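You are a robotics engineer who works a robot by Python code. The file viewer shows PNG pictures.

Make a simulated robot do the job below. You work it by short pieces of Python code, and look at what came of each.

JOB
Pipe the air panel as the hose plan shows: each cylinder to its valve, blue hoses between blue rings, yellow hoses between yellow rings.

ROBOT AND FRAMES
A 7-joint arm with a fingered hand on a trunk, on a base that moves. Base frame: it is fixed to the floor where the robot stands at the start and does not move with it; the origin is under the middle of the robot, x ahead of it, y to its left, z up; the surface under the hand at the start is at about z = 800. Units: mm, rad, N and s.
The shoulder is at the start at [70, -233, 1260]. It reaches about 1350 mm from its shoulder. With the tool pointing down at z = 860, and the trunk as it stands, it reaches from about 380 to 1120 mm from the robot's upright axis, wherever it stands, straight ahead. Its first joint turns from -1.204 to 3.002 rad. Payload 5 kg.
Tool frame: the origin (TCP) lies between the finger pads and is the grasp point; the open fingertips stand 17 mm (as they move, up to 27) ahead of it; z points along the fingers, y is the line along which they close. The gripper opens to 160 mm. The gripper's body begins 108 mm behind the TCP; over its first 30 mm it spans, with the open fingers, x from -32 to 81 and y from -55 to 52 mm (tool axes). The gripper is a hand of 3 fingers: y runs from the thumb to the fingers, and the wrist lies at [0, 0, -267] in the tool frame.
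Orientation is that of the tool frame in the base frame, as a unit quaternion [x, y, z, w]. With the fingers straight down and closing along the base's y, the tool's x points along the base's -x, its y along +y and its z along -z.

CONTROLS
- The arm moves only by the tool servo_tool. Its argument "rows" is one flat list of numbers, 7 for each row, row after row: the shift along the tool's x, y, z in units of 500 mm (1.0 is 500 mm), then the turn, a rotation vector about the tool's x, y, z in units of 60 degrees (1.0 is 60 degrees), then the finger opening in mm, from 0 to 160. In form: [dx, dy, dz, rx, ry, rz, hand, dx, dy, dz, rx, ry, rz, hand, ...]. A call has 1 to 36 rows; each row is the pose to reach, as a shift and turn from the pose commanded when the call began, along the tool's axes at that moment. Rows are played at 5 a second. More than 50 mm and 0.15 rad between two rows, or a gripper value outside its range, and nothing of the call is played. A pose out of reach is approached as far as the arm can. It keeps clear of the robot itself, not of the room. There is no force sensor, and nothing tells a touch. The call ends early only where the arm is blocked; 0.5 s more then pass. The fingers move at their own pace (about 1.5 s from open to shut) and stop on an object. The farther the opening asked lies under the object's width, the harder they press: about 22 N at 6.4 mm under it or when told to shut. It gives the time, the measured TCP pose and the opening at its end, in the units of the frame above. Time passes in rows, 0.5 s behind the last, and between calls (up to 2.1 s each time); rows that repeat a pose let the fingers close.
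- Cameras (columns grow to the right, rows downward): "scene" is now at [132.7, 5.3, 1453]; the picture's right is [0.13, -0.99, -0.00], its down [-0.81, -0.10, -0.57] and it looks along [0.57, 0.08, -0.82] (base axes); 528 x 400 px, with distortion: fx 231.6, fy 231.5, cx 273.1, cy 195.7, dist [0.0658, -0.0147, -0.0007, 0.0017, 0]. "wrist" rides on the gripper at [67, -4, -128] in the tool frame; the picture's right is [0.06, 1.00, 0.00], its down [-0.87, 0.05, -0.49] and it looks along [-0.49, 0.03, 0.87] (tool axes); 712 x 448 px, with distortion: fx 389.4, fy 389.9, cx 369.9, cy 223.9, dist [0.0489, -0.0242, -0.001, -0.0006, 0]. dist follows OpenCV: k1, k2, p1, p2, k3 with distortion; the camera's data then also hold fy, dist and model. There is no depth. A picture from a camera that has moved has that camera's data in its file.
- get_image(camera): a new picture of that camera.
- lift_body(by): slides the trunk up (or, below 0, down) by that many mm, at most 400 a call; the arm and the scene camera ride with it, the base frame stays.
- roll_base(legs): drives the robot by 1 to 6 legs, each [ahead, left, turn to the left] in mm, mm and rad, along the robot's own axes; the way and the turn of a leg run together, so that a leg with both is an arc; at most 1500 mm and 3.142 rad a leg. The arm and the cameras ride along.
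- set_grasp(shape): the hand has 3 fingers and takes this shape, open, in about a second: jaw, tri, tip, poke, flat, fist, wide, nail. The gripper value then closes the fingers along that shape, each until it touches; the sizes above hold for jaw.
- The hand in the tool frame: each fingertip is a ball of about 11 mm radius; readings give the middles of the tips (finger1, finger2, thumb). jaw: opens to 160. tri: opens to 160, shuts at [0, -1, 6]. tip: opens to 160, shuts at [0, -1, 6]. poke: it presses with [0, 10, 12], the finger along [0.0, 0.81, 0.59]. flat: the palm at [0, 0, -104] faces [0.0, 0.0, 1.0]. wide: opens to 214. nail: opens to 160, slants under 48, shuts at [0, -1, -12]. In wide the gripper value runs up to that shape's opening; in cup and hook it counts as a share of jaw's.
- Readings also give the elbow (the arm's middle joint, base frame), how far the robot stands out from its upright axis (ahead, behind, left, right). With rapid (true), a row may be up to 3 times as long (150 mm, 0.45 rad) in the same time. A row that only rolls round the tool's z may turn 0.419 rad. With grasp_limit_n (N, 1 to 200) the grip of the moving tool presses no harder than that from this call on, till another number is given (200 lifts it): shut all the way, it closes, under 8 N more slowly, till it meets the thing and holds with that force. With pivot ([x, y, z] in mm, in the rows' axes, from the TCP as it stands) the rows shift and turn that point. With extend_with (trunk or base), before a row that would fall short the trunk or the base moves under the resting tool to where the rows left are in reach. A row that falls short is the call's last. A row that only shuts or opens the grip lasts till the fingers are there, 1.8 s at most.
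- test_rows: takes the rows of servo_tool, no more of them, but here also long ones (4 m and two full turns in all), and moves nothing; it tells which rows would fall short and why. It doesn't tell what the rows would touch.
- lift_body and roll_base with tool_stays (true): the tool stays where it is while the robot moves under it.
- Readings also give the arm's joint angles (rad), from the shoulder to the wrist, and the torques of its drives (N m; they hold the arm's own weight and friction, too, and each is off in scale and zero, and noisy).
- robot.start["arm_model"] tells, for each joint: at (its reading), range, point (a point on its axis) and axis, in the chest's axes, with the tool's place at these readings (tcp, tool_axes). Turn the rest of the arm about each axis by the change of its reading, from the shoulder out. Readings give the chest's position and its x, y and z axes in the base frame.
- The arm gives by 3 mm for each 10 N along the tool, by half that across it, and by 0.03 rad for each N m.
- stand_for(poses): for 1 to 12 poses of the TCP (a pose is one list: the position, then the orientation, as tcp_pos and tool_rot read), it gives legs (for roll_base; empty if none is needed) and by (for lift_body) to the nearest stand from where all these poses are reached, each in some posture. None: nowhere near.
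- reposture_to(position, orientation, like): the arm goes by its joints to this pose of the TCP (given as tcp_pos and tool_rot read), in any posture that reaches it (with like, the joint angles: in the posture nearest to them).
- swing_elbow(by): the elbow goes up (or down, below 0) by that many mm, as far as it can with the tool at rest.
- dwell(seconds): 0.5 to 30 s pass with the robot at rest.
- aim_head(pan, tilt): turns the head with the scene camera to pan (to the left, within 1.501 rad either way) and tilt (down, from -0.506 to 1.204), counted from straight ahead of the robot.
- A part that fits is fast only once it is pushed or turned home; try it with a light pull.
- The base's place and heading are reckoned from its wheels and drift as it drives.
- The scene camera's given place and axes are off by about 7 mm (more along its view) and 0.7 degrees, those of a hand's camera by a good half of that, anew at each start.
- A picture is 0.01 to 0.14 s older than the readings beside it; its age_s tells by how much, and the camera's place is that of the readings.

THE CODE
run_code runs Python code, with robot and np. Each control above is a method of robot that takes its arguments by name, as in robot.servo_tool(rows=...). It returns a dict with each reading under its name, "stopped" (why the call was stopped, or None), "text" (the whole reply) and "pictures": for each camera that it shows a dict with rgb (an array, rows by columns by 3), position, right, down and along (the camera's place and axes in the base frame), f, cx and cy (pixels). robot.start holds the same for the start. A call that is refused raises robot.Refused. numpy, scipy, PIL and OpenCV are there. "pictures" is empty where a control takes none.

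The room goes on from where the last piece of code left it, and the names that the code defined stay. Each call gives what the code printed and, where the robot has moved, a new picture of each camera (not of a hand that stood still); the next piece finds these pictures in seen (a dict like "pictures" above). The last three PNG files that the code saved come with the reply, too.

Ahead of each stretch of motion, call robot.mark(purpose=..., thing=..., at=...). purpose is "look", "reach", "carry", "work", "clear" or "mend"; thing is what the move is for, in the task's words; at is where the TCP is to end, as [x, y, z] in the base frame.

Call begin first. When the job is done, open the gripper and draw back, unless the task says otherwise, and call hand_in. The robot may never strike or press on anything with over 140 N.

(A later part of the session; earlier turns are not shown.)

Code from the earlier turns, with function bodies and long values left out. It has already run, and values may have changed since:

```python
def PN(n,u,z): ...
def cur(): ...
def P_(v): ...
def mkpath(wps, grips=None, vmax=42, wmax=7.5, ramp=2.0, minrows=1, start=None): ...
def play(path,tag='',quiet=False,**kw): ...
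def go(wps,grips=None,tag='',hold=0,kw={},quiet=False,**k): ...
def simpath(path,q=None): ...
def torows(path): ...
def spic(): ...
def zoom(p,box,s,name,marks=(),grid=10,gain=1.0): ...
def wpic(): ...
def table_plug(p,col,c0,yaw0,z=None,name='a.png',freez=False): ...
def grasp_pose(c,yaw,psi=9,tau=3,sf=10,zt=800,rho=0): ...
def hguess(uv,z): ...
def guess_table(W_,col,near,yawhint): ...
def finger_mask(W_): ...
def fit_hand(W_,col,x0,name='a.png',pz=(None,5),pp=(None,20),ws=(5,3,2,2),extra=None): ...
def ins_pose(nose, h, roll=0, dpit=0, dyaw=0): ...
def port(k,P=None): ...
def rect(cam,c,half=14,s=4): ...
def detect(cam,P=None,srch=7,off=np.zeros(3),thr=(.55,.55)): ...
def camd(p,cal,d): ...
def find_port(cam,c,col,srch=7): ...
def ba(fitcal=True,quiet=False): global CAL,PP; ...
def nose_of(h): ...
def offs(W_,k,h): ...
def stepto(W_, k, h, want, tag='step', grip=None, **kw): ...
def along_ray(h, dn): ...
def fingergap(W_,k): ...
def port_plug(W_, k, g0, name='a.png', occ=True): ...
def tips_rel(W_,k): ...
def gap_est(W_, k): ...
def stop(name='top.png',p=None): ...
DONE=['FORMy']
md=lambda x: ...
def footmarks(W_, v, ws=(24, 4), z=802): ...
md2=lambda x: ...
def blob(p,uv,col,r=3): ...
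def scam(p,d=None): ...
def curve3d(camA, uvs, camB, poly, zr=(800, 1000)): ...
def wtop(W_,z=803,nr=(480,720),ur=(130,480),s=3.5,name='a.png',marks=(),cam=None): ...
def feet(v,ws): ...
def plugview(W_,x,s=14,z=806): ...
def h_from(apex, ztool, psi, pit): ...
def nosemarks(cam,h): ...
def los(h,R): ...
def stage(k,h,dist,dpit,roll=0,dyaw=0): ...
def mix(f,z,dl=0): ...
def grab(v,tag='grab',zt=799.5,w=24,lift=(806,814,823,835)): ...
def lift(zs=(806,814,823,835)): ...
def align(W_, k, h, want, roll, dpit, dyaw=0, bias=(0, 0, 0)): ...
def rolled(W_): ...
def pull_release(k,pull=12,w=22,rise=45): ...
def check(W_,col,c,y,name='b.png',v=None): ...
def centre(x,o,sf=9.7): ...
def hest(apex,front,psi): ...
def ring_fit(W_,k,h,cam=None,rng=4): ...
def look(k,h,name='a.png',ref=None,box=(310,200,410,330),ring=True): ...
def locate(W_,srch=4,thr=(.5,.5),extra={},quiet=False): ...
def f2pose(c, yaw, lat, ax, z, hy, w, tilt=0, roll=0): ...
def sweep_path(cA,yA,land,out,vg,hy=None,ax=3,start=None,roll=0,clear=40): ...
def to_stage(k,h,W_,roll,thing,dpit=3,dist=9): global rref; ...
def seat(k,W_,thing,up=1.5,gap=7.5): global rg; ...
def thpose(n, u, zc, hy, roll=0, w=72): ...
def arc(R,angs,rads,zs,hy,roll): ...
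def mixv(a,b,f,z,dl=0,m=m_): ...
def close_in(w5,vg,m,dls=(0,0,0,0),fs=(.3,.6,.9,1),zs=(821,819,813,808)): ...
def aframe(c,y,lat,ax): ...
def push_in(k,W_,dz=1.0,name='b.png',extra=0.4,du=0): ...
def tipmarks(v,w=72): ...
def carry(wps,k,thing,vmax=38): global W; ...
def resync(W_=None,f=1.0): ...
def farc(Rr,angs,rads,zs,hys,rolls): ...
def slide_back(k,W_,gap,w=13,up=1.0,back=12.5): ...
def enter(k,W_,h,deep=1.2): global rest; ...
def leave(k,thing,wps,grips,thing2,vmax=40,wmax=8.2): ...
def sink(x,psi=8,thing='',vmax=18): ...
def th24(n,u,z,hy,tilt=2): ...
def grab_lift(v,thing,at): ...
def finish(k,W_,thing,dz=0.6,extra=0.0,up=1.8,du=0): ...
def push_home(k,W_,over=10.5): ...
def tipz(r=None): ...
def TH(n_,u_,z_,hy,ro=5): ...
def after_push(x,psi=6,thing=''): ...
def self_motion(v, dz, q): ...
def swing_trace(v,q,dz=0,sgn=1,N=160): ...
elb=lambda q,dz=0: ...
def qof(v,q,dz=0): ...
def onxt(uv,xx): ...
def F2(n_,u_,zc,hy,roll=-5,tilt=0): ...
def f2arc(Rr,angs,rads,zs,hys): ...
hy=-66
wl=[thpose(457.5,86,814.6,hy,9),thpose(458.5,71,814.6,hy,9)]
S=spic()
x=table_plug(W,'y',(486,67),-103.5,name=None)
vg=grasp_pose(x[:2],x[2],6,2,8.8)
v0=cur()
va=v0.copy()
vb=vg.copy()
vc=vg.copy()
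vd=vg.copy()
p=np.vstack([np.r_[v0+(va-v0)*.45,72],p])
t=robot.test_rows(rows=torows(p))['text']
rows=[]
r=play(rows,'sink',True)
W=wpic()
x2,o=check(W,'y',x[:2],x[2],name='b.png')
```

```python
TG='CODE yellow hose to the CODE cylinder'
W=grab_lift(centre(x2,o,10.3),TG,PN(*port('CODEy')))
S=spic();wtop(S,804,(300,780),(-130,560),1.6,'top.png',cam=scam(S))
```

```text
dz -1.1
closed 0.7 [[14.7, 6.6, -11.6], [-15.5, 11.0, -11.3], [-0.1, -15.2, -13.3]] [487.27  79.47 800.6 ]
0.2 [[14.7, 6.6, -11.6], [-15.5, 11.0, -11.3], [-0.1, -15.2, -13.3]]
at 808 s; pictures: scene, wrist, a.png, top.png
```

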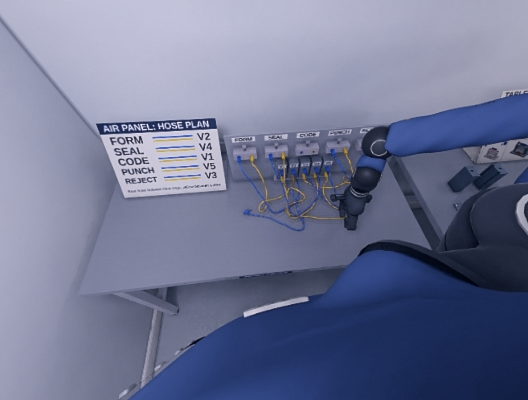

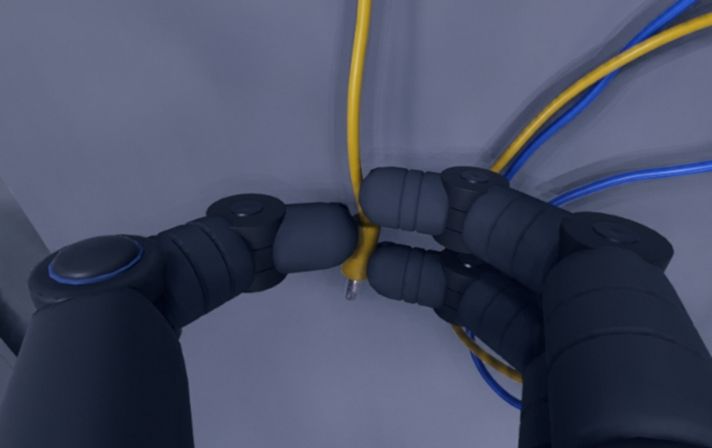

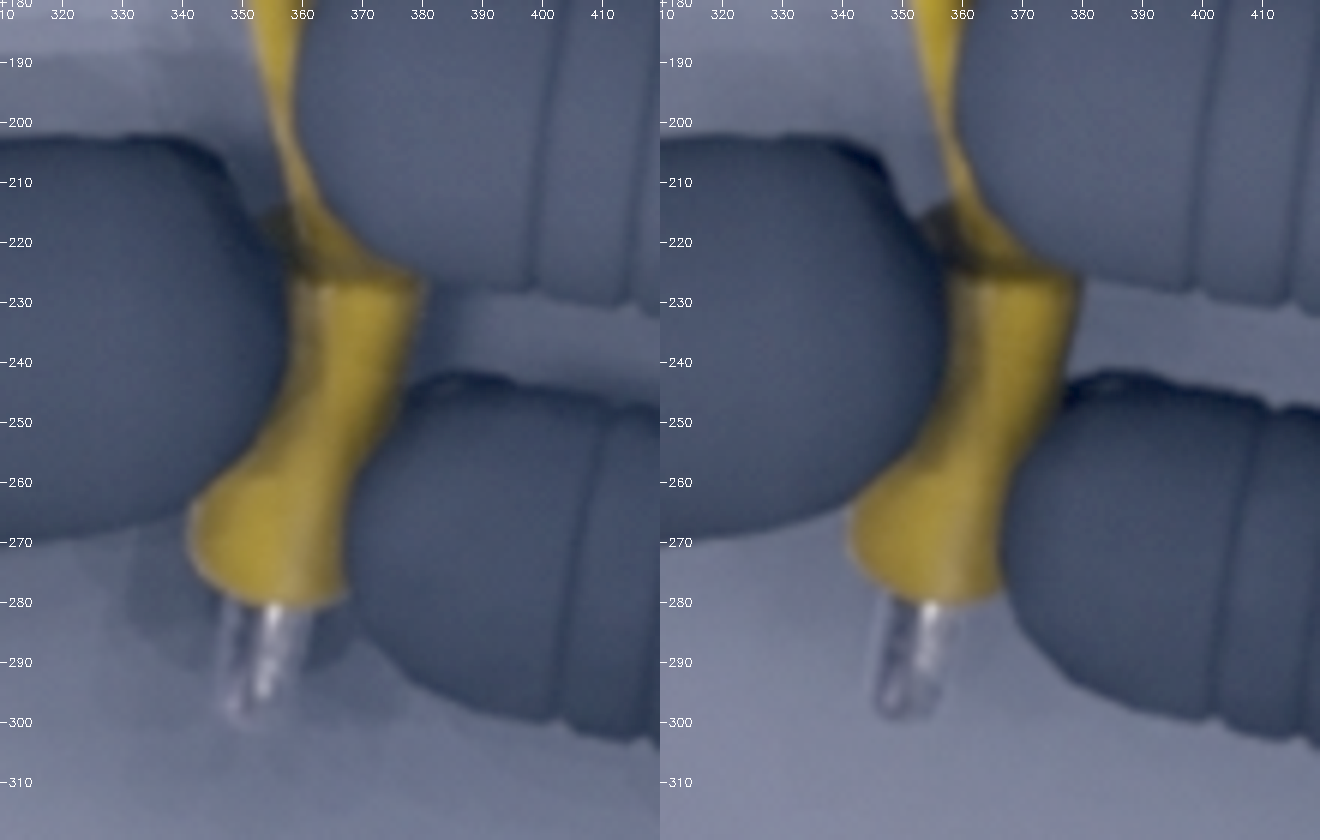

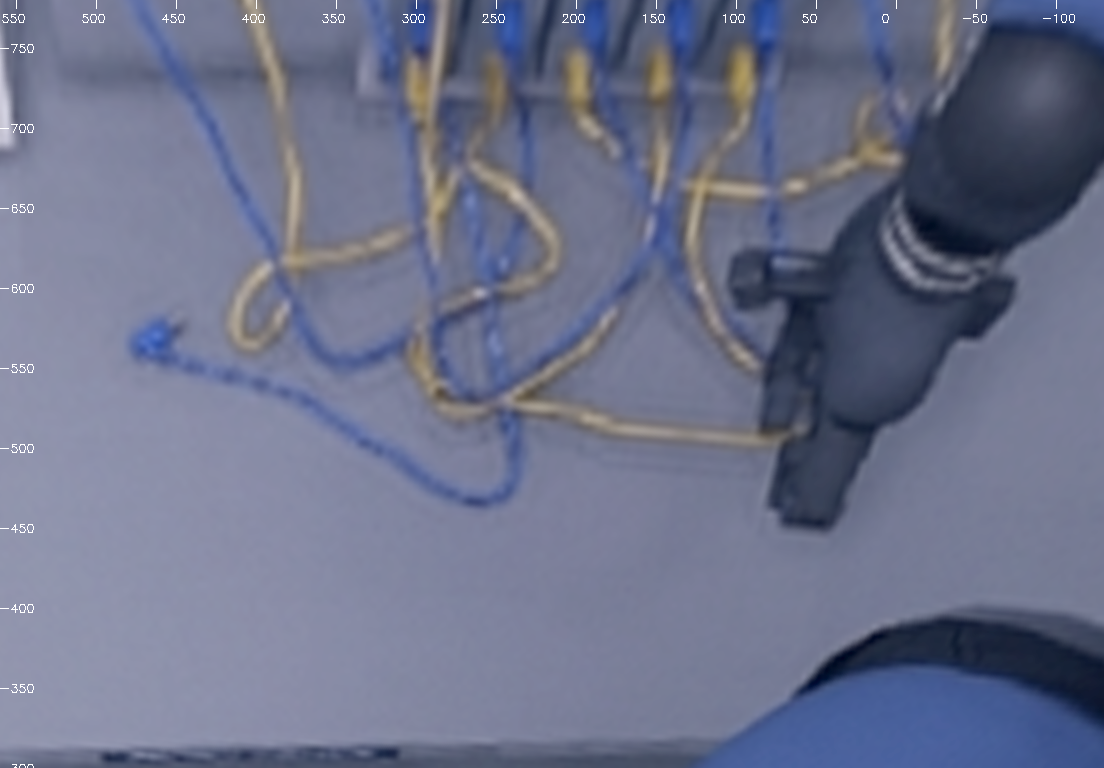

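```python
k='CODEy';h=hest((350.2,300.2),280.5,6);print(h)
vs=stage(k,h,50,3,roll=-3);print(vs)
carry([[492,125,900,-72,2,0],[540,172,990,-28,4,-1],[598,183,1028,-2,6,-2],list(vs)],k,TG,vmax=30)
S=spic();wtop(S,804,(300,780),(-130,560),1.6,'top.png',cam=scam(S))
```

```text
[-9.3  -2.22 -5.65  6.    3.28]
[ 638.84  184.84 1014.51    6.64    5.94   -3.64]
  ok [ 1.69  1.18 -1.91  2.22 -1.39 -0.22  1.23] elbow [ 500.38 -199.81 1464.71]
17 every row is in reach
fingertips at the last pose, as now bent (base frame): [[650.0, -25.0, 1025.0], [680.0, -27.0, 1026.0], [660.0, -49.0, 1029.0]]
t 812.3 nuz [ 637.41  185.01 1012.6 ] ytr [ 6.36  5.95 -3.6 ] w 0.2 tips [[14.7, 6.6, -11.6], [-15.5, 11.0, -11.3], [-0.1, -15.2, -13.3]] stopped None
   q [1.852, 1.161, -2.101, 2.243, -1.319, -0.204, 1.264] tau [28.97, -4.19, 16.21, -3.14, 0.18, 0.08, -0.41] elbow [ 502.36 -188.9  1498.4 ] trunk [-840.0, 100.0]
   err nuz [-1.43  0.17 -1.91] ang [-0.29  0.01  0.03]
nose - port [-34.51  -2.59  33.9 ] plug yaw,pitch -0.3 3.0
  cmd-true [-0.18  0.96  1.02] w 0.2 [[14.7, 6.6, -11.6], [-15.5, 11.0, -11.3], [-0.1, -15.2, -13.3]] F
at 812 s; pictures: scene, wrist, a.png, top.png
```

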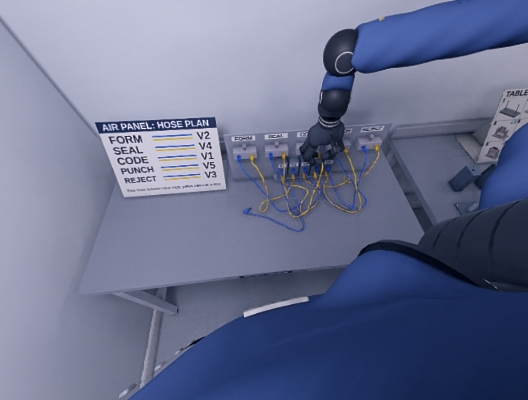

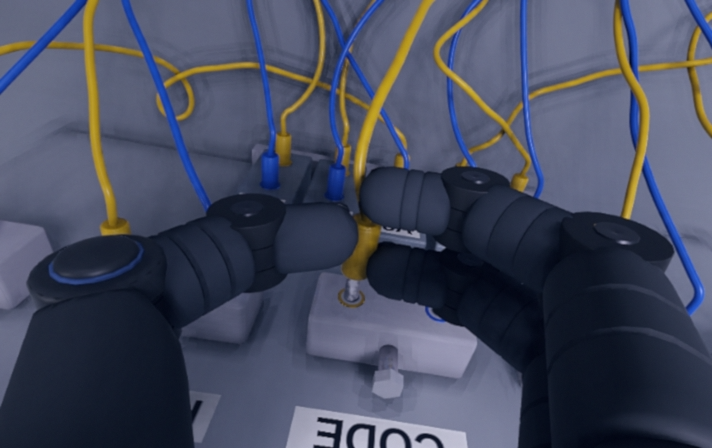

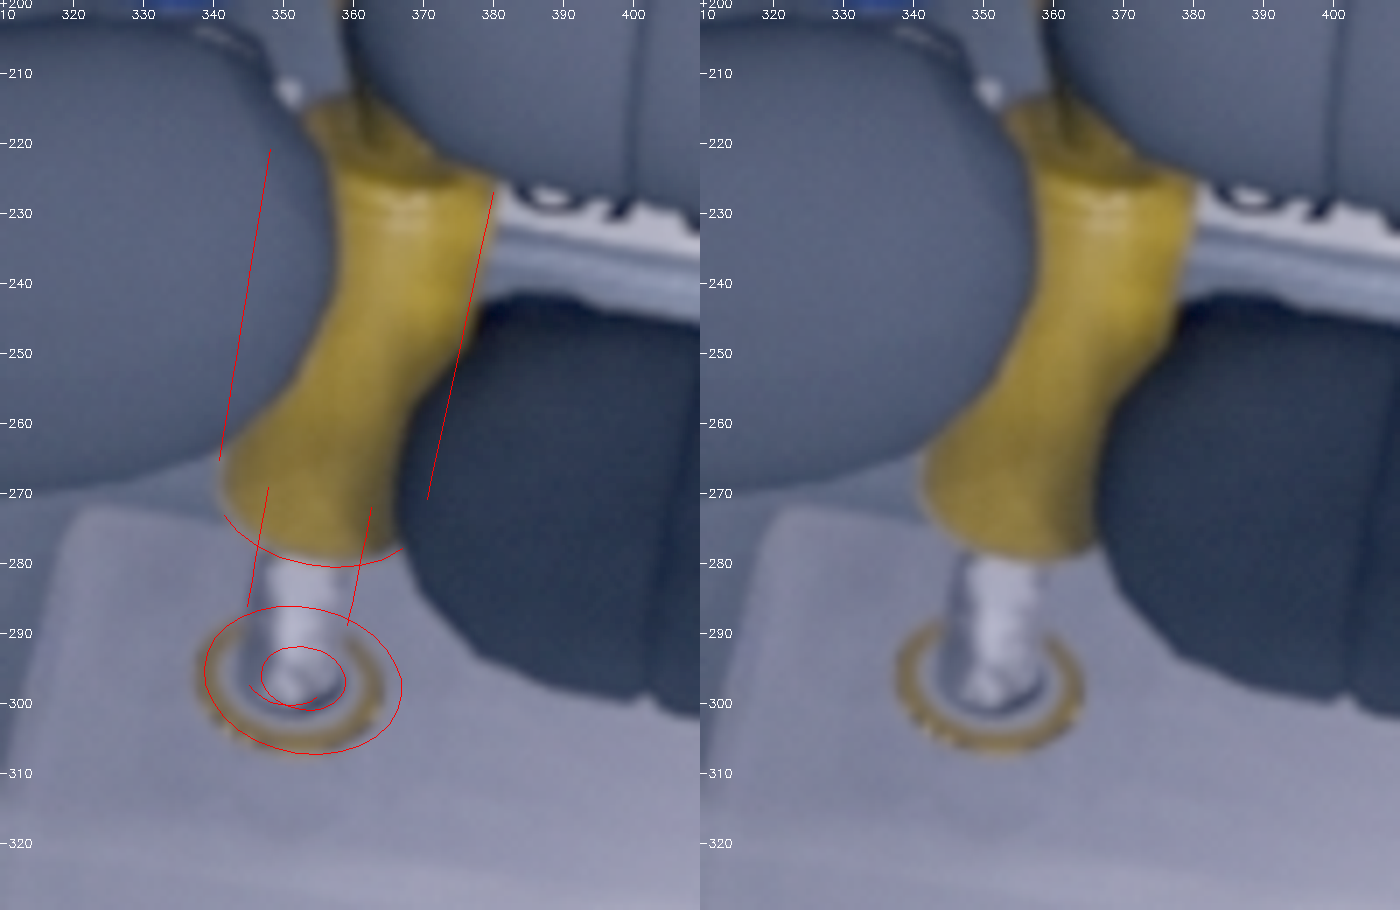

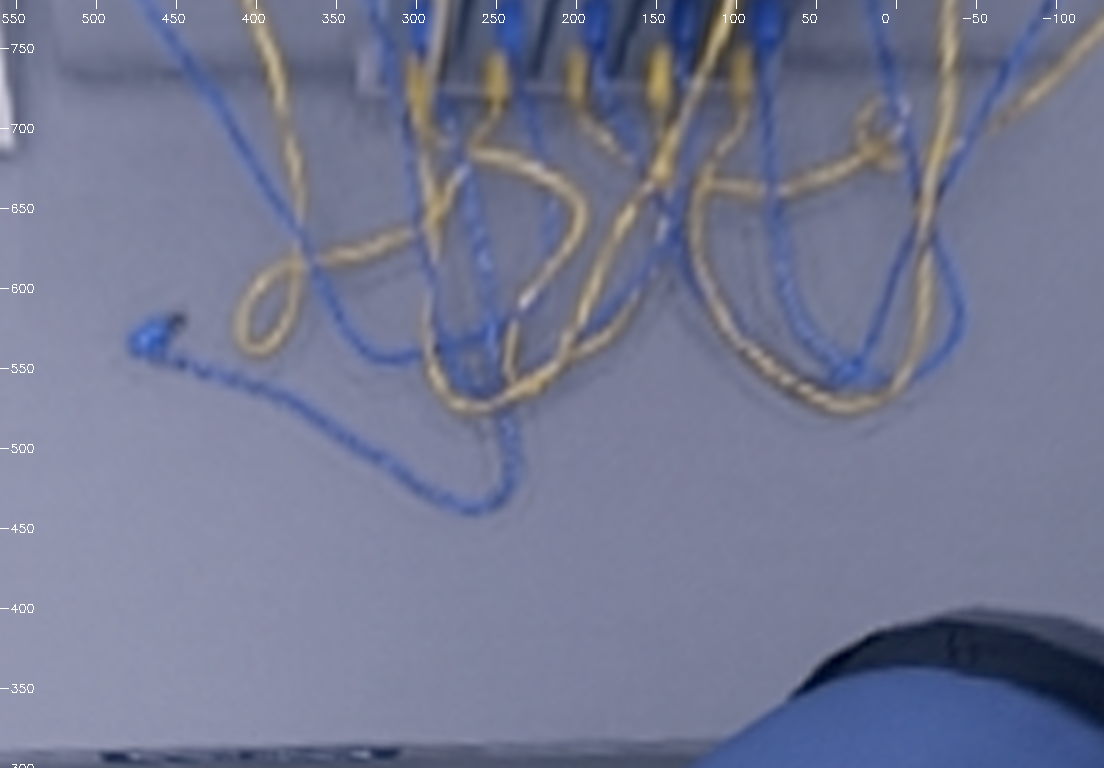

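```python
h=hest((350.3,300.4),280.0,6);print(h)
W=look(k,h,None)
W=to_stage(k,h,W,-3,TG,dpit=3)
```

```text
[-8.95 -2.17 -5.7   6.    2.16]
  ring shift [-2.4  0. ] score 58.0 n 27
nose - port [-35.13  -1.3   34.35] plug yaw,pitch -0.2 4.1
  cmd-true [ 0.06 -0.29  1.09] w 0.2 [[14.7, 6.6, -11.6], [-15.5, 11.0, -11.3], [-0.1, -15.2, -13.3]] F 
  ring shift [ 0.4 -3.6] score 50.9 n 54
nose - port [-5.61 -0.76  6.95] plug yaw,pitch 0.1 2.8
  cmd-true [-0.34  0.71 -0.25] w 0.2 [[14.7, 6.6, -11.6], [-15.5, 11.0, -11.3], [-0.1, -15.2, -13.3]] F
at 814 s; pictures: scene, wrist, a.png
```

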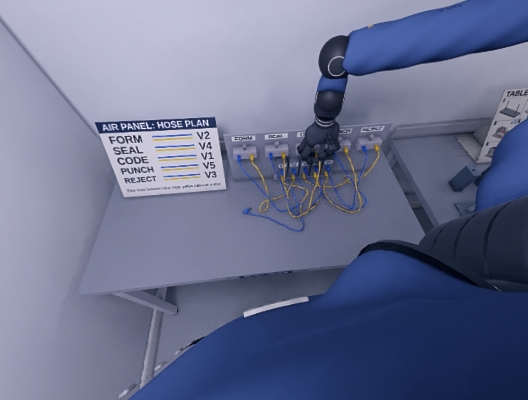

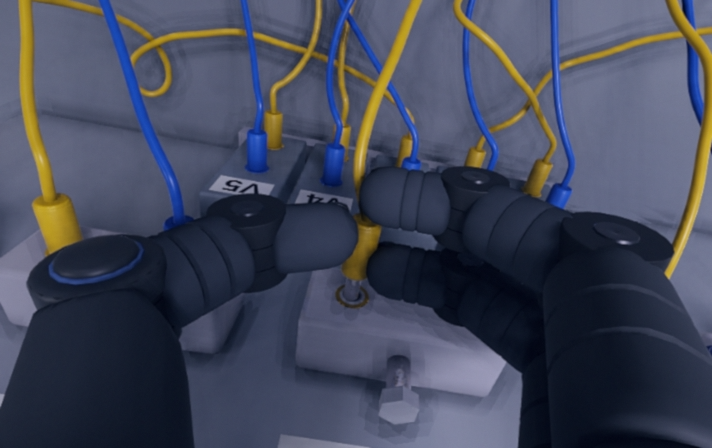

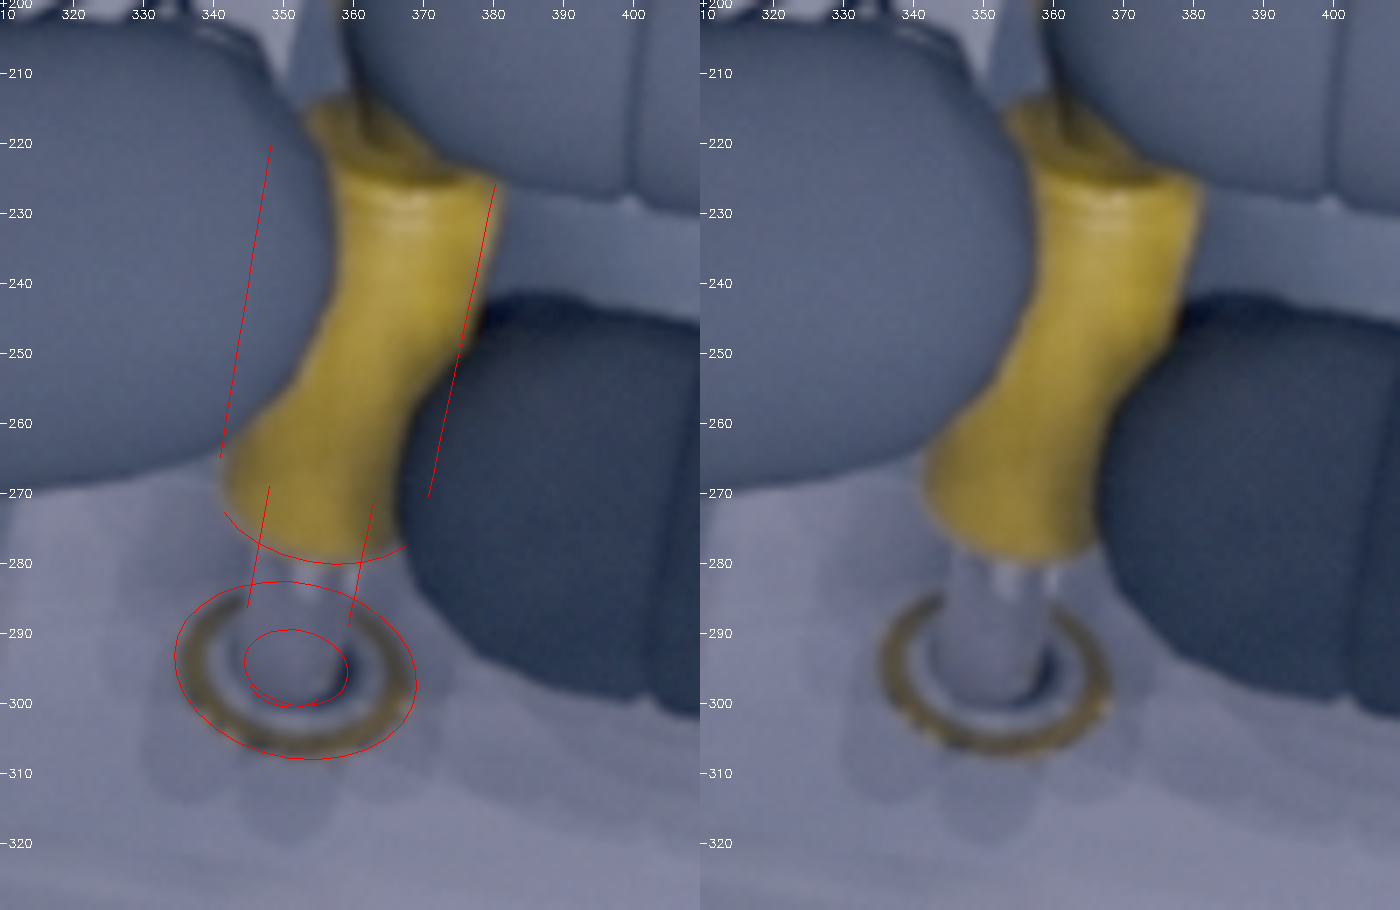

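```python
W=enter(k,W,h,deep=0.4)
```

```text
ring shift [ 1.6 -2.8] score 47.6 n 55
nose - port [ 0.39 -0.06  0.03] plug yaw,pitch 0.2 2.7
  cmd-true [ 0.55  0.82 -0.57] w 0.2 [[14.7, 6.6, -11.6], [-15.5, 11.0, -11.3], [-0.1, -15.2, -13.3]] F [ 0.43  2.85 -3.03]
  tips to face [40.4, 11.0, 22.3]
at 815 s; pictures: scene, wrist, a.png
```

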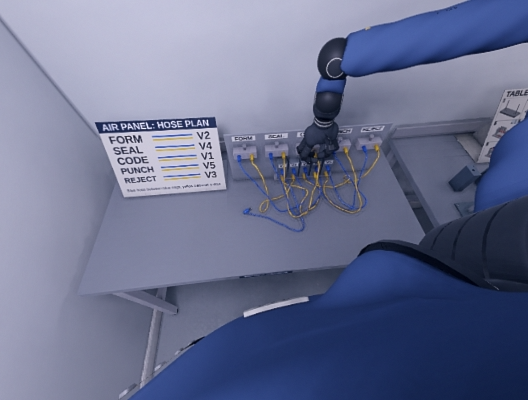

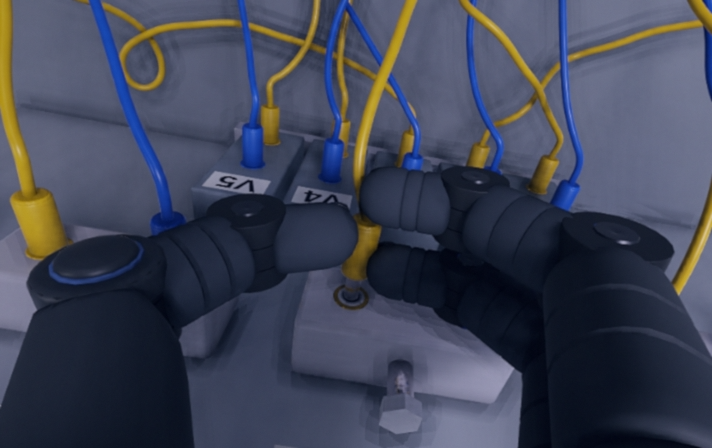

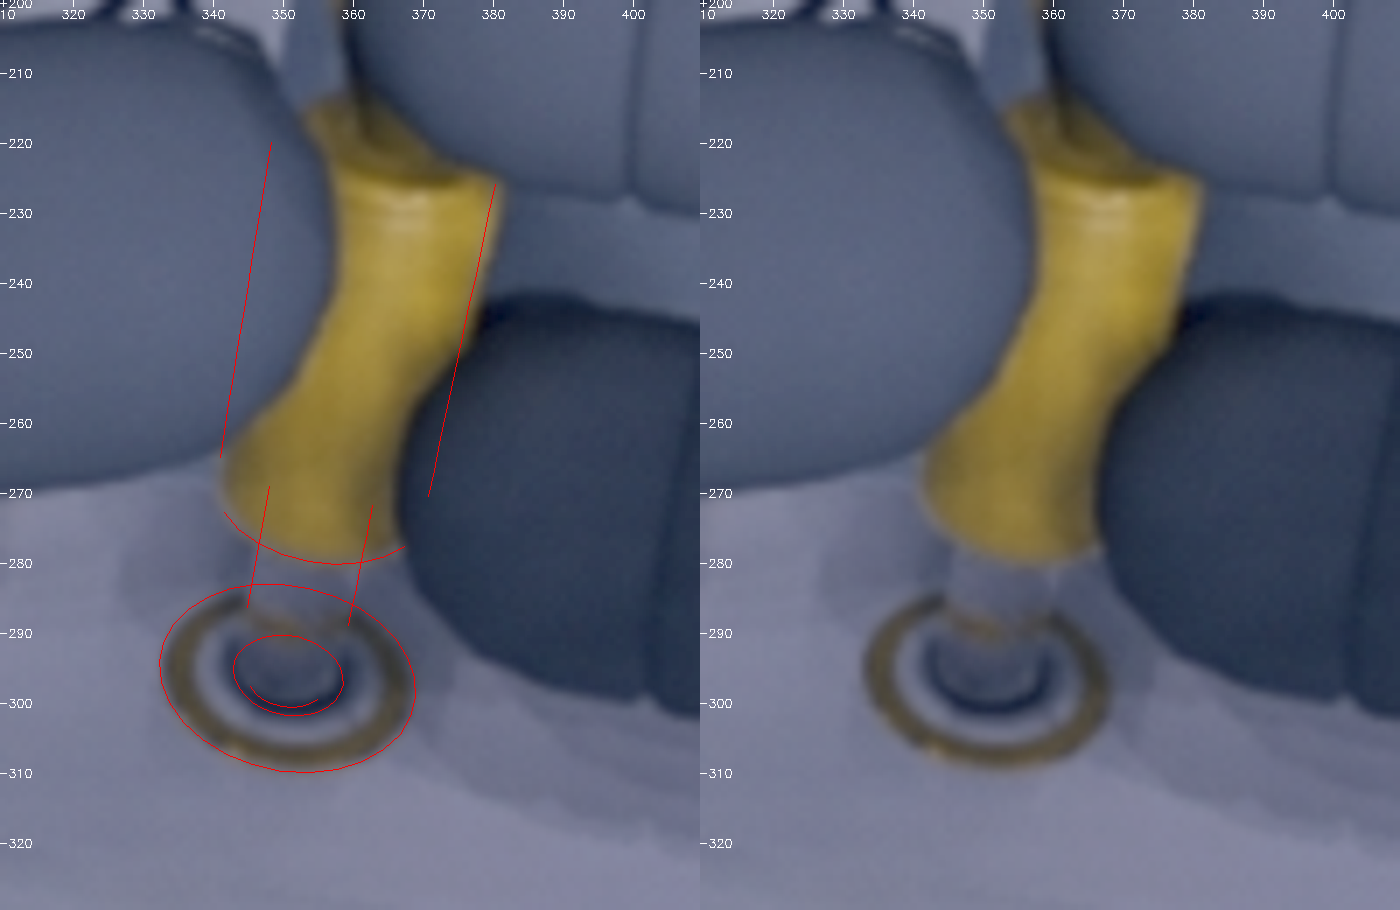

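```python
W=finish(k,W,TG,dz=0.4,extra=-1.2,du=0.0)
```

```text
tips rel port [[-50.5, 5.5, 2.3], [-21.1, 13.6, 4.1], [-33.4, -14.2, 6.4]]
push in 11.2
  ring shift [-0.4 -0.8] score 52.7 n 19
nose - port [9.81 0.36 0.56] plug yaw,pitch 0.3 2.7
  cmd-true [ 2.38  0.48 -0.73] w 0.1 [[14.7, 6.6, -11.6], [-15.5, 11.0, -11.3], [-0.1, -15.2, -13.3]] F [-8.46  0.46  0.69]
gap 6.3
  tips rel port [[-41.1, 5.9, 2.8], [-11.7, 14.0, 4.6], [-24.0, -13.8, 7.0]]
  tips rel port [[-41.1, 5.9, 2.8], [-11.7, 14.0, 4.6], [-24.0, -13.8, 7.0]]
hole px [353.4 278.1] sleeve front 276
  tips rel port [[-41.1, 5.9, 2.8], [-11.7, 14.0, 4.6], [-24.0, -13.8, 7.0]]
slide -21.1 -1.6 -4.9 yaw 0.0 spring 1.8
locate ['CODEb'] [-0.43  0.27 -0.49  0.05  0.24  0.09] rms 0.25
locate ['CODEb'] [-0.43  0.27 -0.49  0.05  0.24  0.09] rms 0.25
nose - port [-8.07 -1.86 -4.25] plug yaw,pitch 0.2 2.9
  cmd-true [-0.84  0.73 -0.64] w 14.1 [[14.9, 17.4, -11.5], [-14.5, 16.8, -11.0], [0.2, -18.7, -14.4]] F [-1.63  1.38 -0.45]
CODEy gap [ 4.82  0.29 -2.56 -0.16 -2.02] rms 1.43 n 34
  tips rel port [[-60.5, 14.4, -2.9], [-31.3, 17.4, -0.9], [-41.9, -19.4, 3.3]]
  tips rel port [[-60.5, 14.4, -2.9], [-31.3, 17.4, -0.9], [-41.9, -19.4, 3.3]]
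push 18.0
nose - port [ 3.58 -2.53 -5.13] plug yaw,pitch 0.3 2.8
  cmd-true [5.5  1.52 0.49] w 0.0 [[15.2, 5.7, -10.9], [-15.0, 13.0, -11.9], [0.4, -7.9, -12.8]] F [-15.39   3.3   -1.61]
-1.5
  tips rel port [[-47.7, 1.9, -3.6], [-18.8, 13.0, -0.6], [-31.5, -9.6, 0.3]]
at 820 s; pictures: scene, wrist, c.png, b.png, a.png
```

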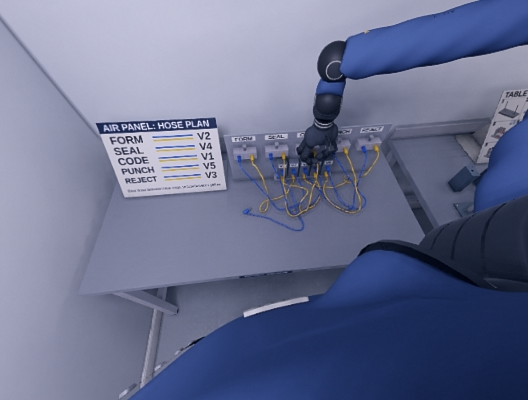

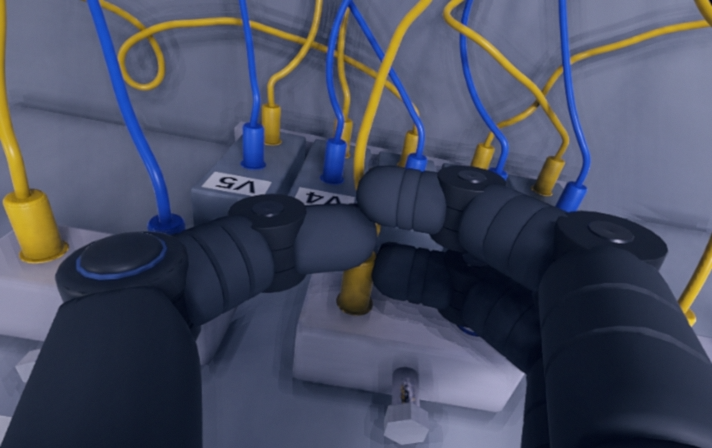

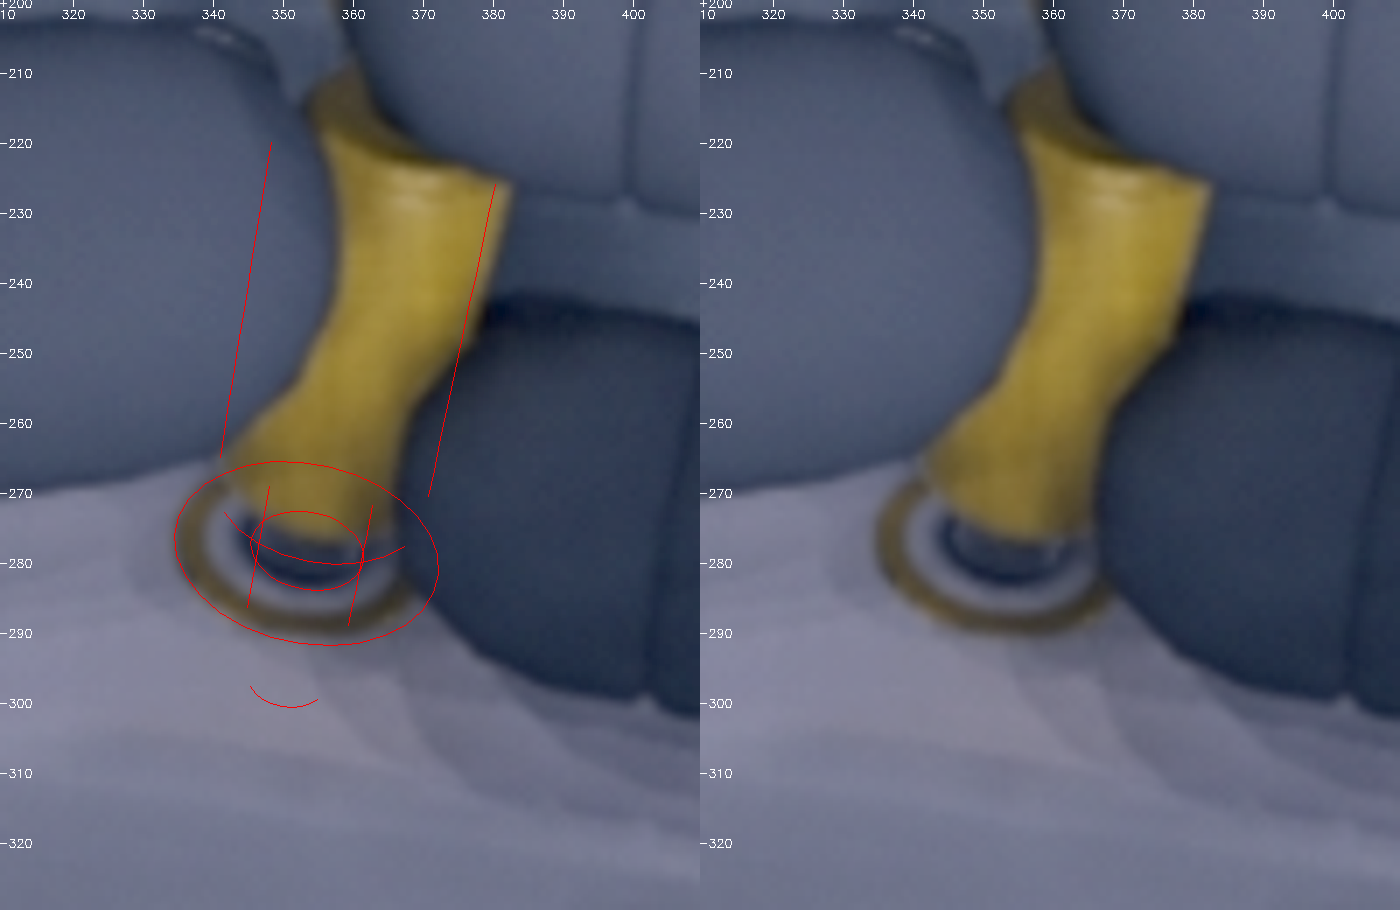

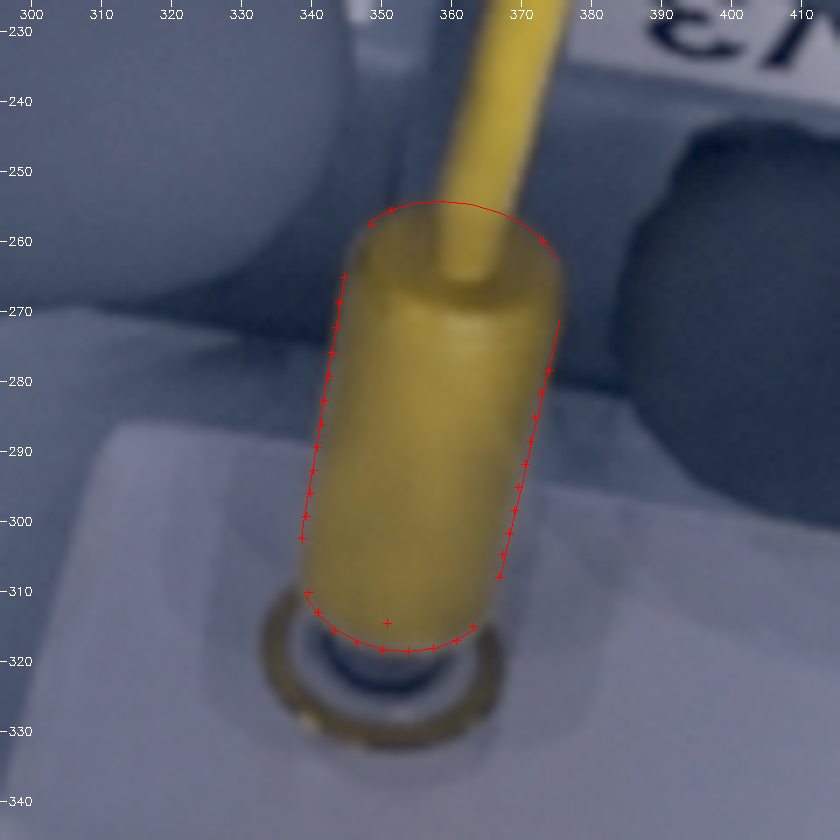

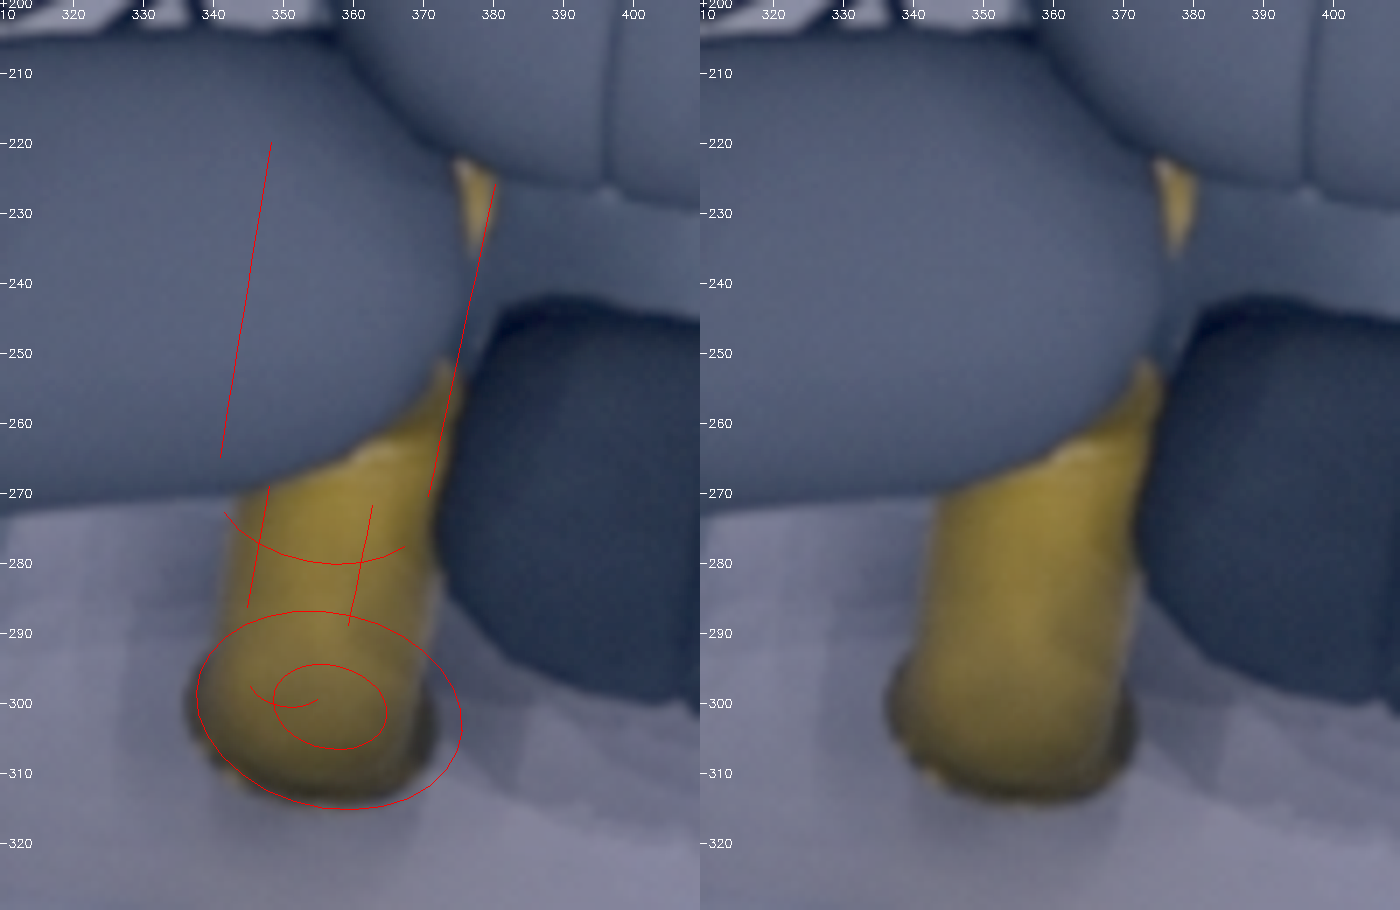

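```python
DONE.append('CODEy')
wps=[[565,265,1022,25,3,0],[515,400,955,58,0,2],list(thpose(566,442,852,80,5))]
p1=pull_release('CODEy');p2=mkpath(wps,[30,55,72],start=p1[-1][:6],vmax=40,wmax=8.2);simpath(np.vstack([p1,p2]))
t=robot.test_rows(rows=torows(np.vstack([p1,p2])))['text'];print(t[:300])
if t.startswith('every'):
    r0=leave('CODEy',TG,wps,[30,55,72],'loose plug of the CODE blue hose');print(tipz().round(1))
    W=wpic();wtop(W,805,(490,640),(370,550),6,'b.png')
```

```text
ok [ 1.47  0.64 -2.01  2.07 -1.14 -0.22  0.32] elbow [ 642.93   64.17 1385.58]
every row is in reach
fingertips at the last pose, as now bent (base frame): [[627.0, 244.0, 872.0], [635.0, 273.0, 874.0], [646.0, 250.0, 873.0]]
13
  ok [ 1.47  0.64 -2.01  2.07 -1.14 -0.22  0.32] elbow [ 642.93   64.17 1385.58]
gap after -0.9
t 825.3 nuz [519.9  449.16 861.6 ] ytr [80.09  0.07  4.88] w 72.5 tips [[14.6, 47.2, 7.3], [-14.5, 47.1, 7.3], [-0.3, -48.2, 5.0]] stopped None
   q [1.513, 0.613, -2.079, 2.089, -1.084, -0.225, 0.346] tau [40.83, 3.86, 16.38, -1.54, 0.4, 0.58, -0.25] elbow [ 650.85   80.73 1412.3 ] trunk [-843.0, 97.0]
   err nuz [ 0.65 -1.08  1.43] ang [ 0.09  0.07 -0.12]
[[470.5 443.  858.3]
 [475.6 471.6 858.4]
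 [566.8 441.3 852.5]]
at 825 s; pictures: scene, wrist, a.png, b.png
```

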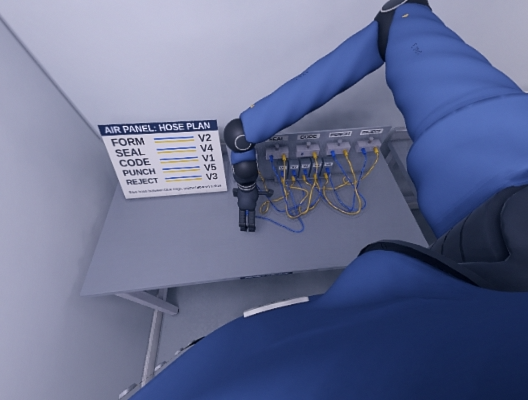

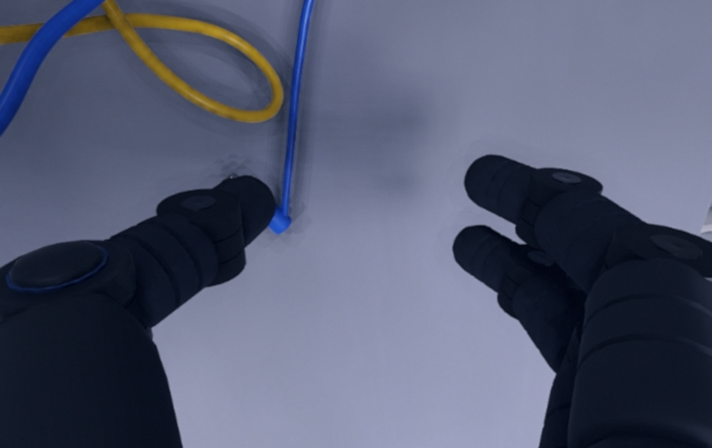

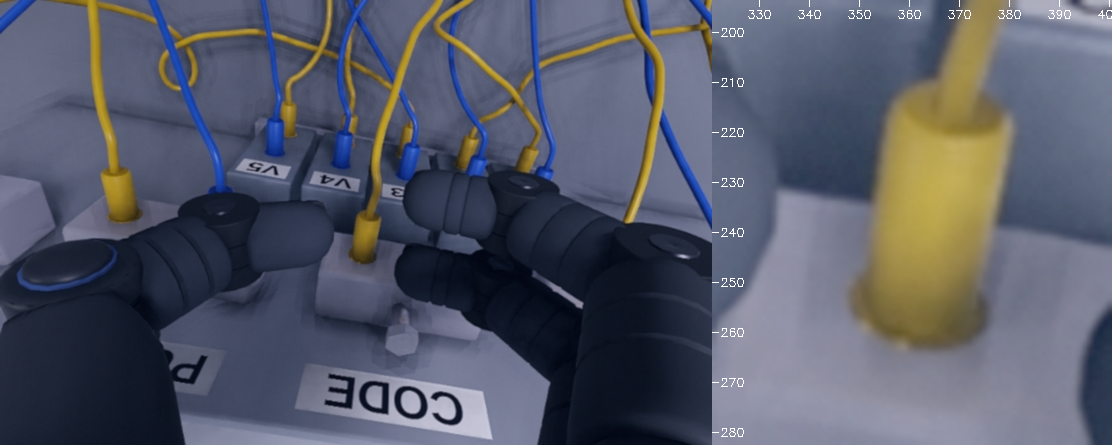

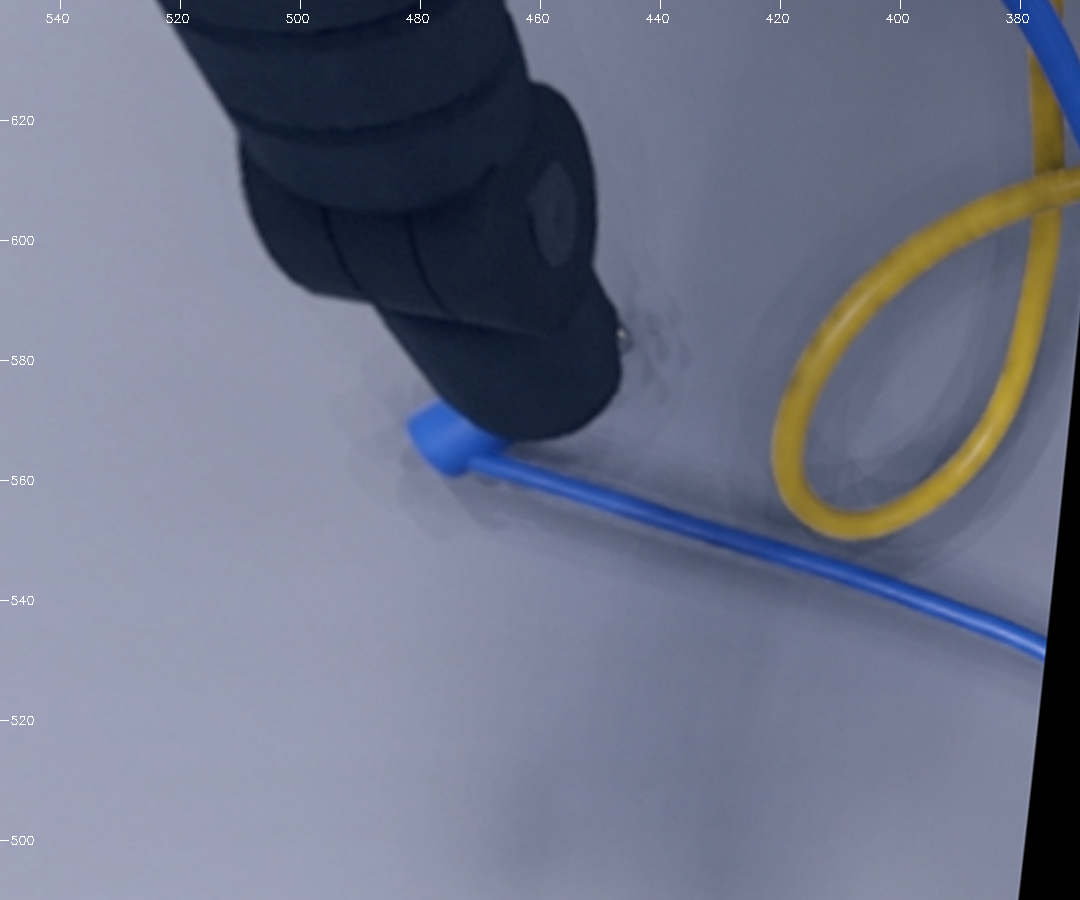

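```python
Rr=np.array([564.5,478.]);hy=80
wl=arc(Rr,[-85,-84.5],[38,37],[826,814.0],hy,5)
p=mkpath(wl,[72]*2,vmax=15)
wl2=arc(Rr,[-72,-55,-37],[33,32,32],[814.0]*3,hy,5)+[thpose(595,476,814.0,hy,5),thpose(598.5,494,814.0,hy,5)]
p=np.vstack([p,mkpath(wl2,[72]*5,vmax=7,ramp=1,start=p[-1][:6])])
robot.mark(purpose='work',thing='turn the loose plug of the CODE blue hose into line',at=list(P_(wl2[-1])))
r=play(p,'swing');print(tipz().round(1))
W=wpic();wtop(W,805,(490,640),(400,580),6,'b.png')
```

```text
t 828.8 nuz [551.08 501.95 822.2 ] ytr [80.03 -0.03  4.93] w 72.0 tips [[14.6, 47.2, 7.3], [-14.5, 47.1, 7.3], [-0.3, -48.2, 5.0]] stopped None
   q [1.463, 0.522, -2.059, 1.929, -1.061, -0.192, 0.293] tau [42.81, 4.75, 17.06, -0.98, 0.41, 0.62, -0.32] elbow [ 657.83  129.12 1384.1 ] trunk [-847.0, 93.0]
   err nuz [-0.67 -0.29  0.03] ang [ 0.03 -0.03 -0.07]
[[501.6 495.8 819. ]
 [506.8 524.5 819. ]
 [598.  494.  813.1]]
at 829 s; pictures: scene, wrist, b.png
```

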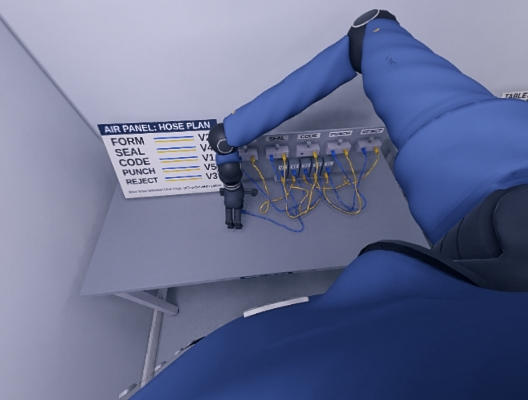

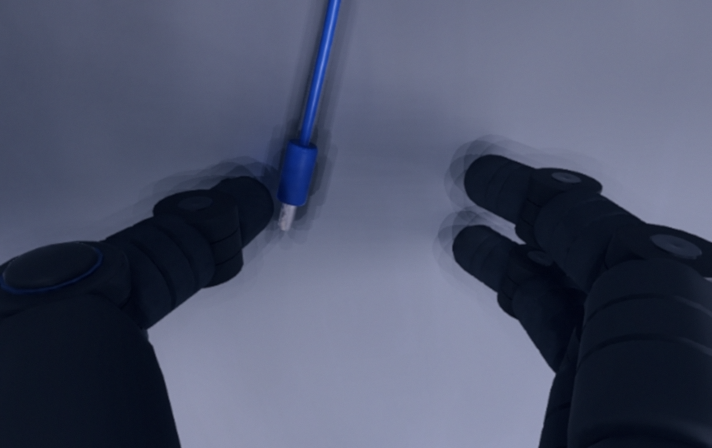

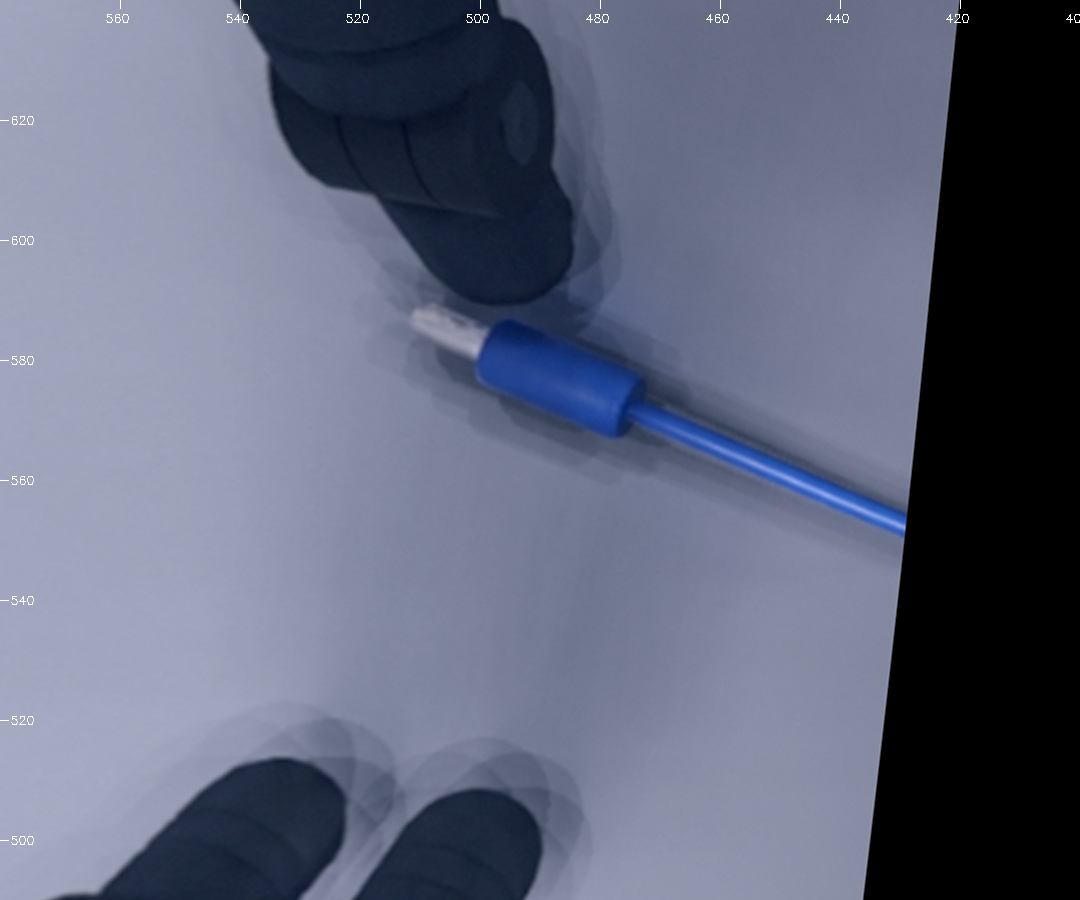

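```python
x=table_plug(W,'b',(577,487),66,name=None)
r=after_push(x,6,'loose plug of the CODE blue hose')
W=wpic();x2,o=check(W,'b',x[:2],x[2],name='b.png')
```

```text
plug [577.01 486.71  66.64 803.37  -0.07] rms 1.54 n 36
plug [577.44 487.35  66.87 803.49  -0.77] rms 1.43 n 37
s,lat,z of f1,f2,thumb [[41.2, 22.2, 16.8], [11.0, 24.0, 19.4], [21.0, -27.4, 19.2]] hand [574.5 477.  806.2  72.7   2.1  -0.2]
at 830 s; pictures: scene, wrist, b.png
```

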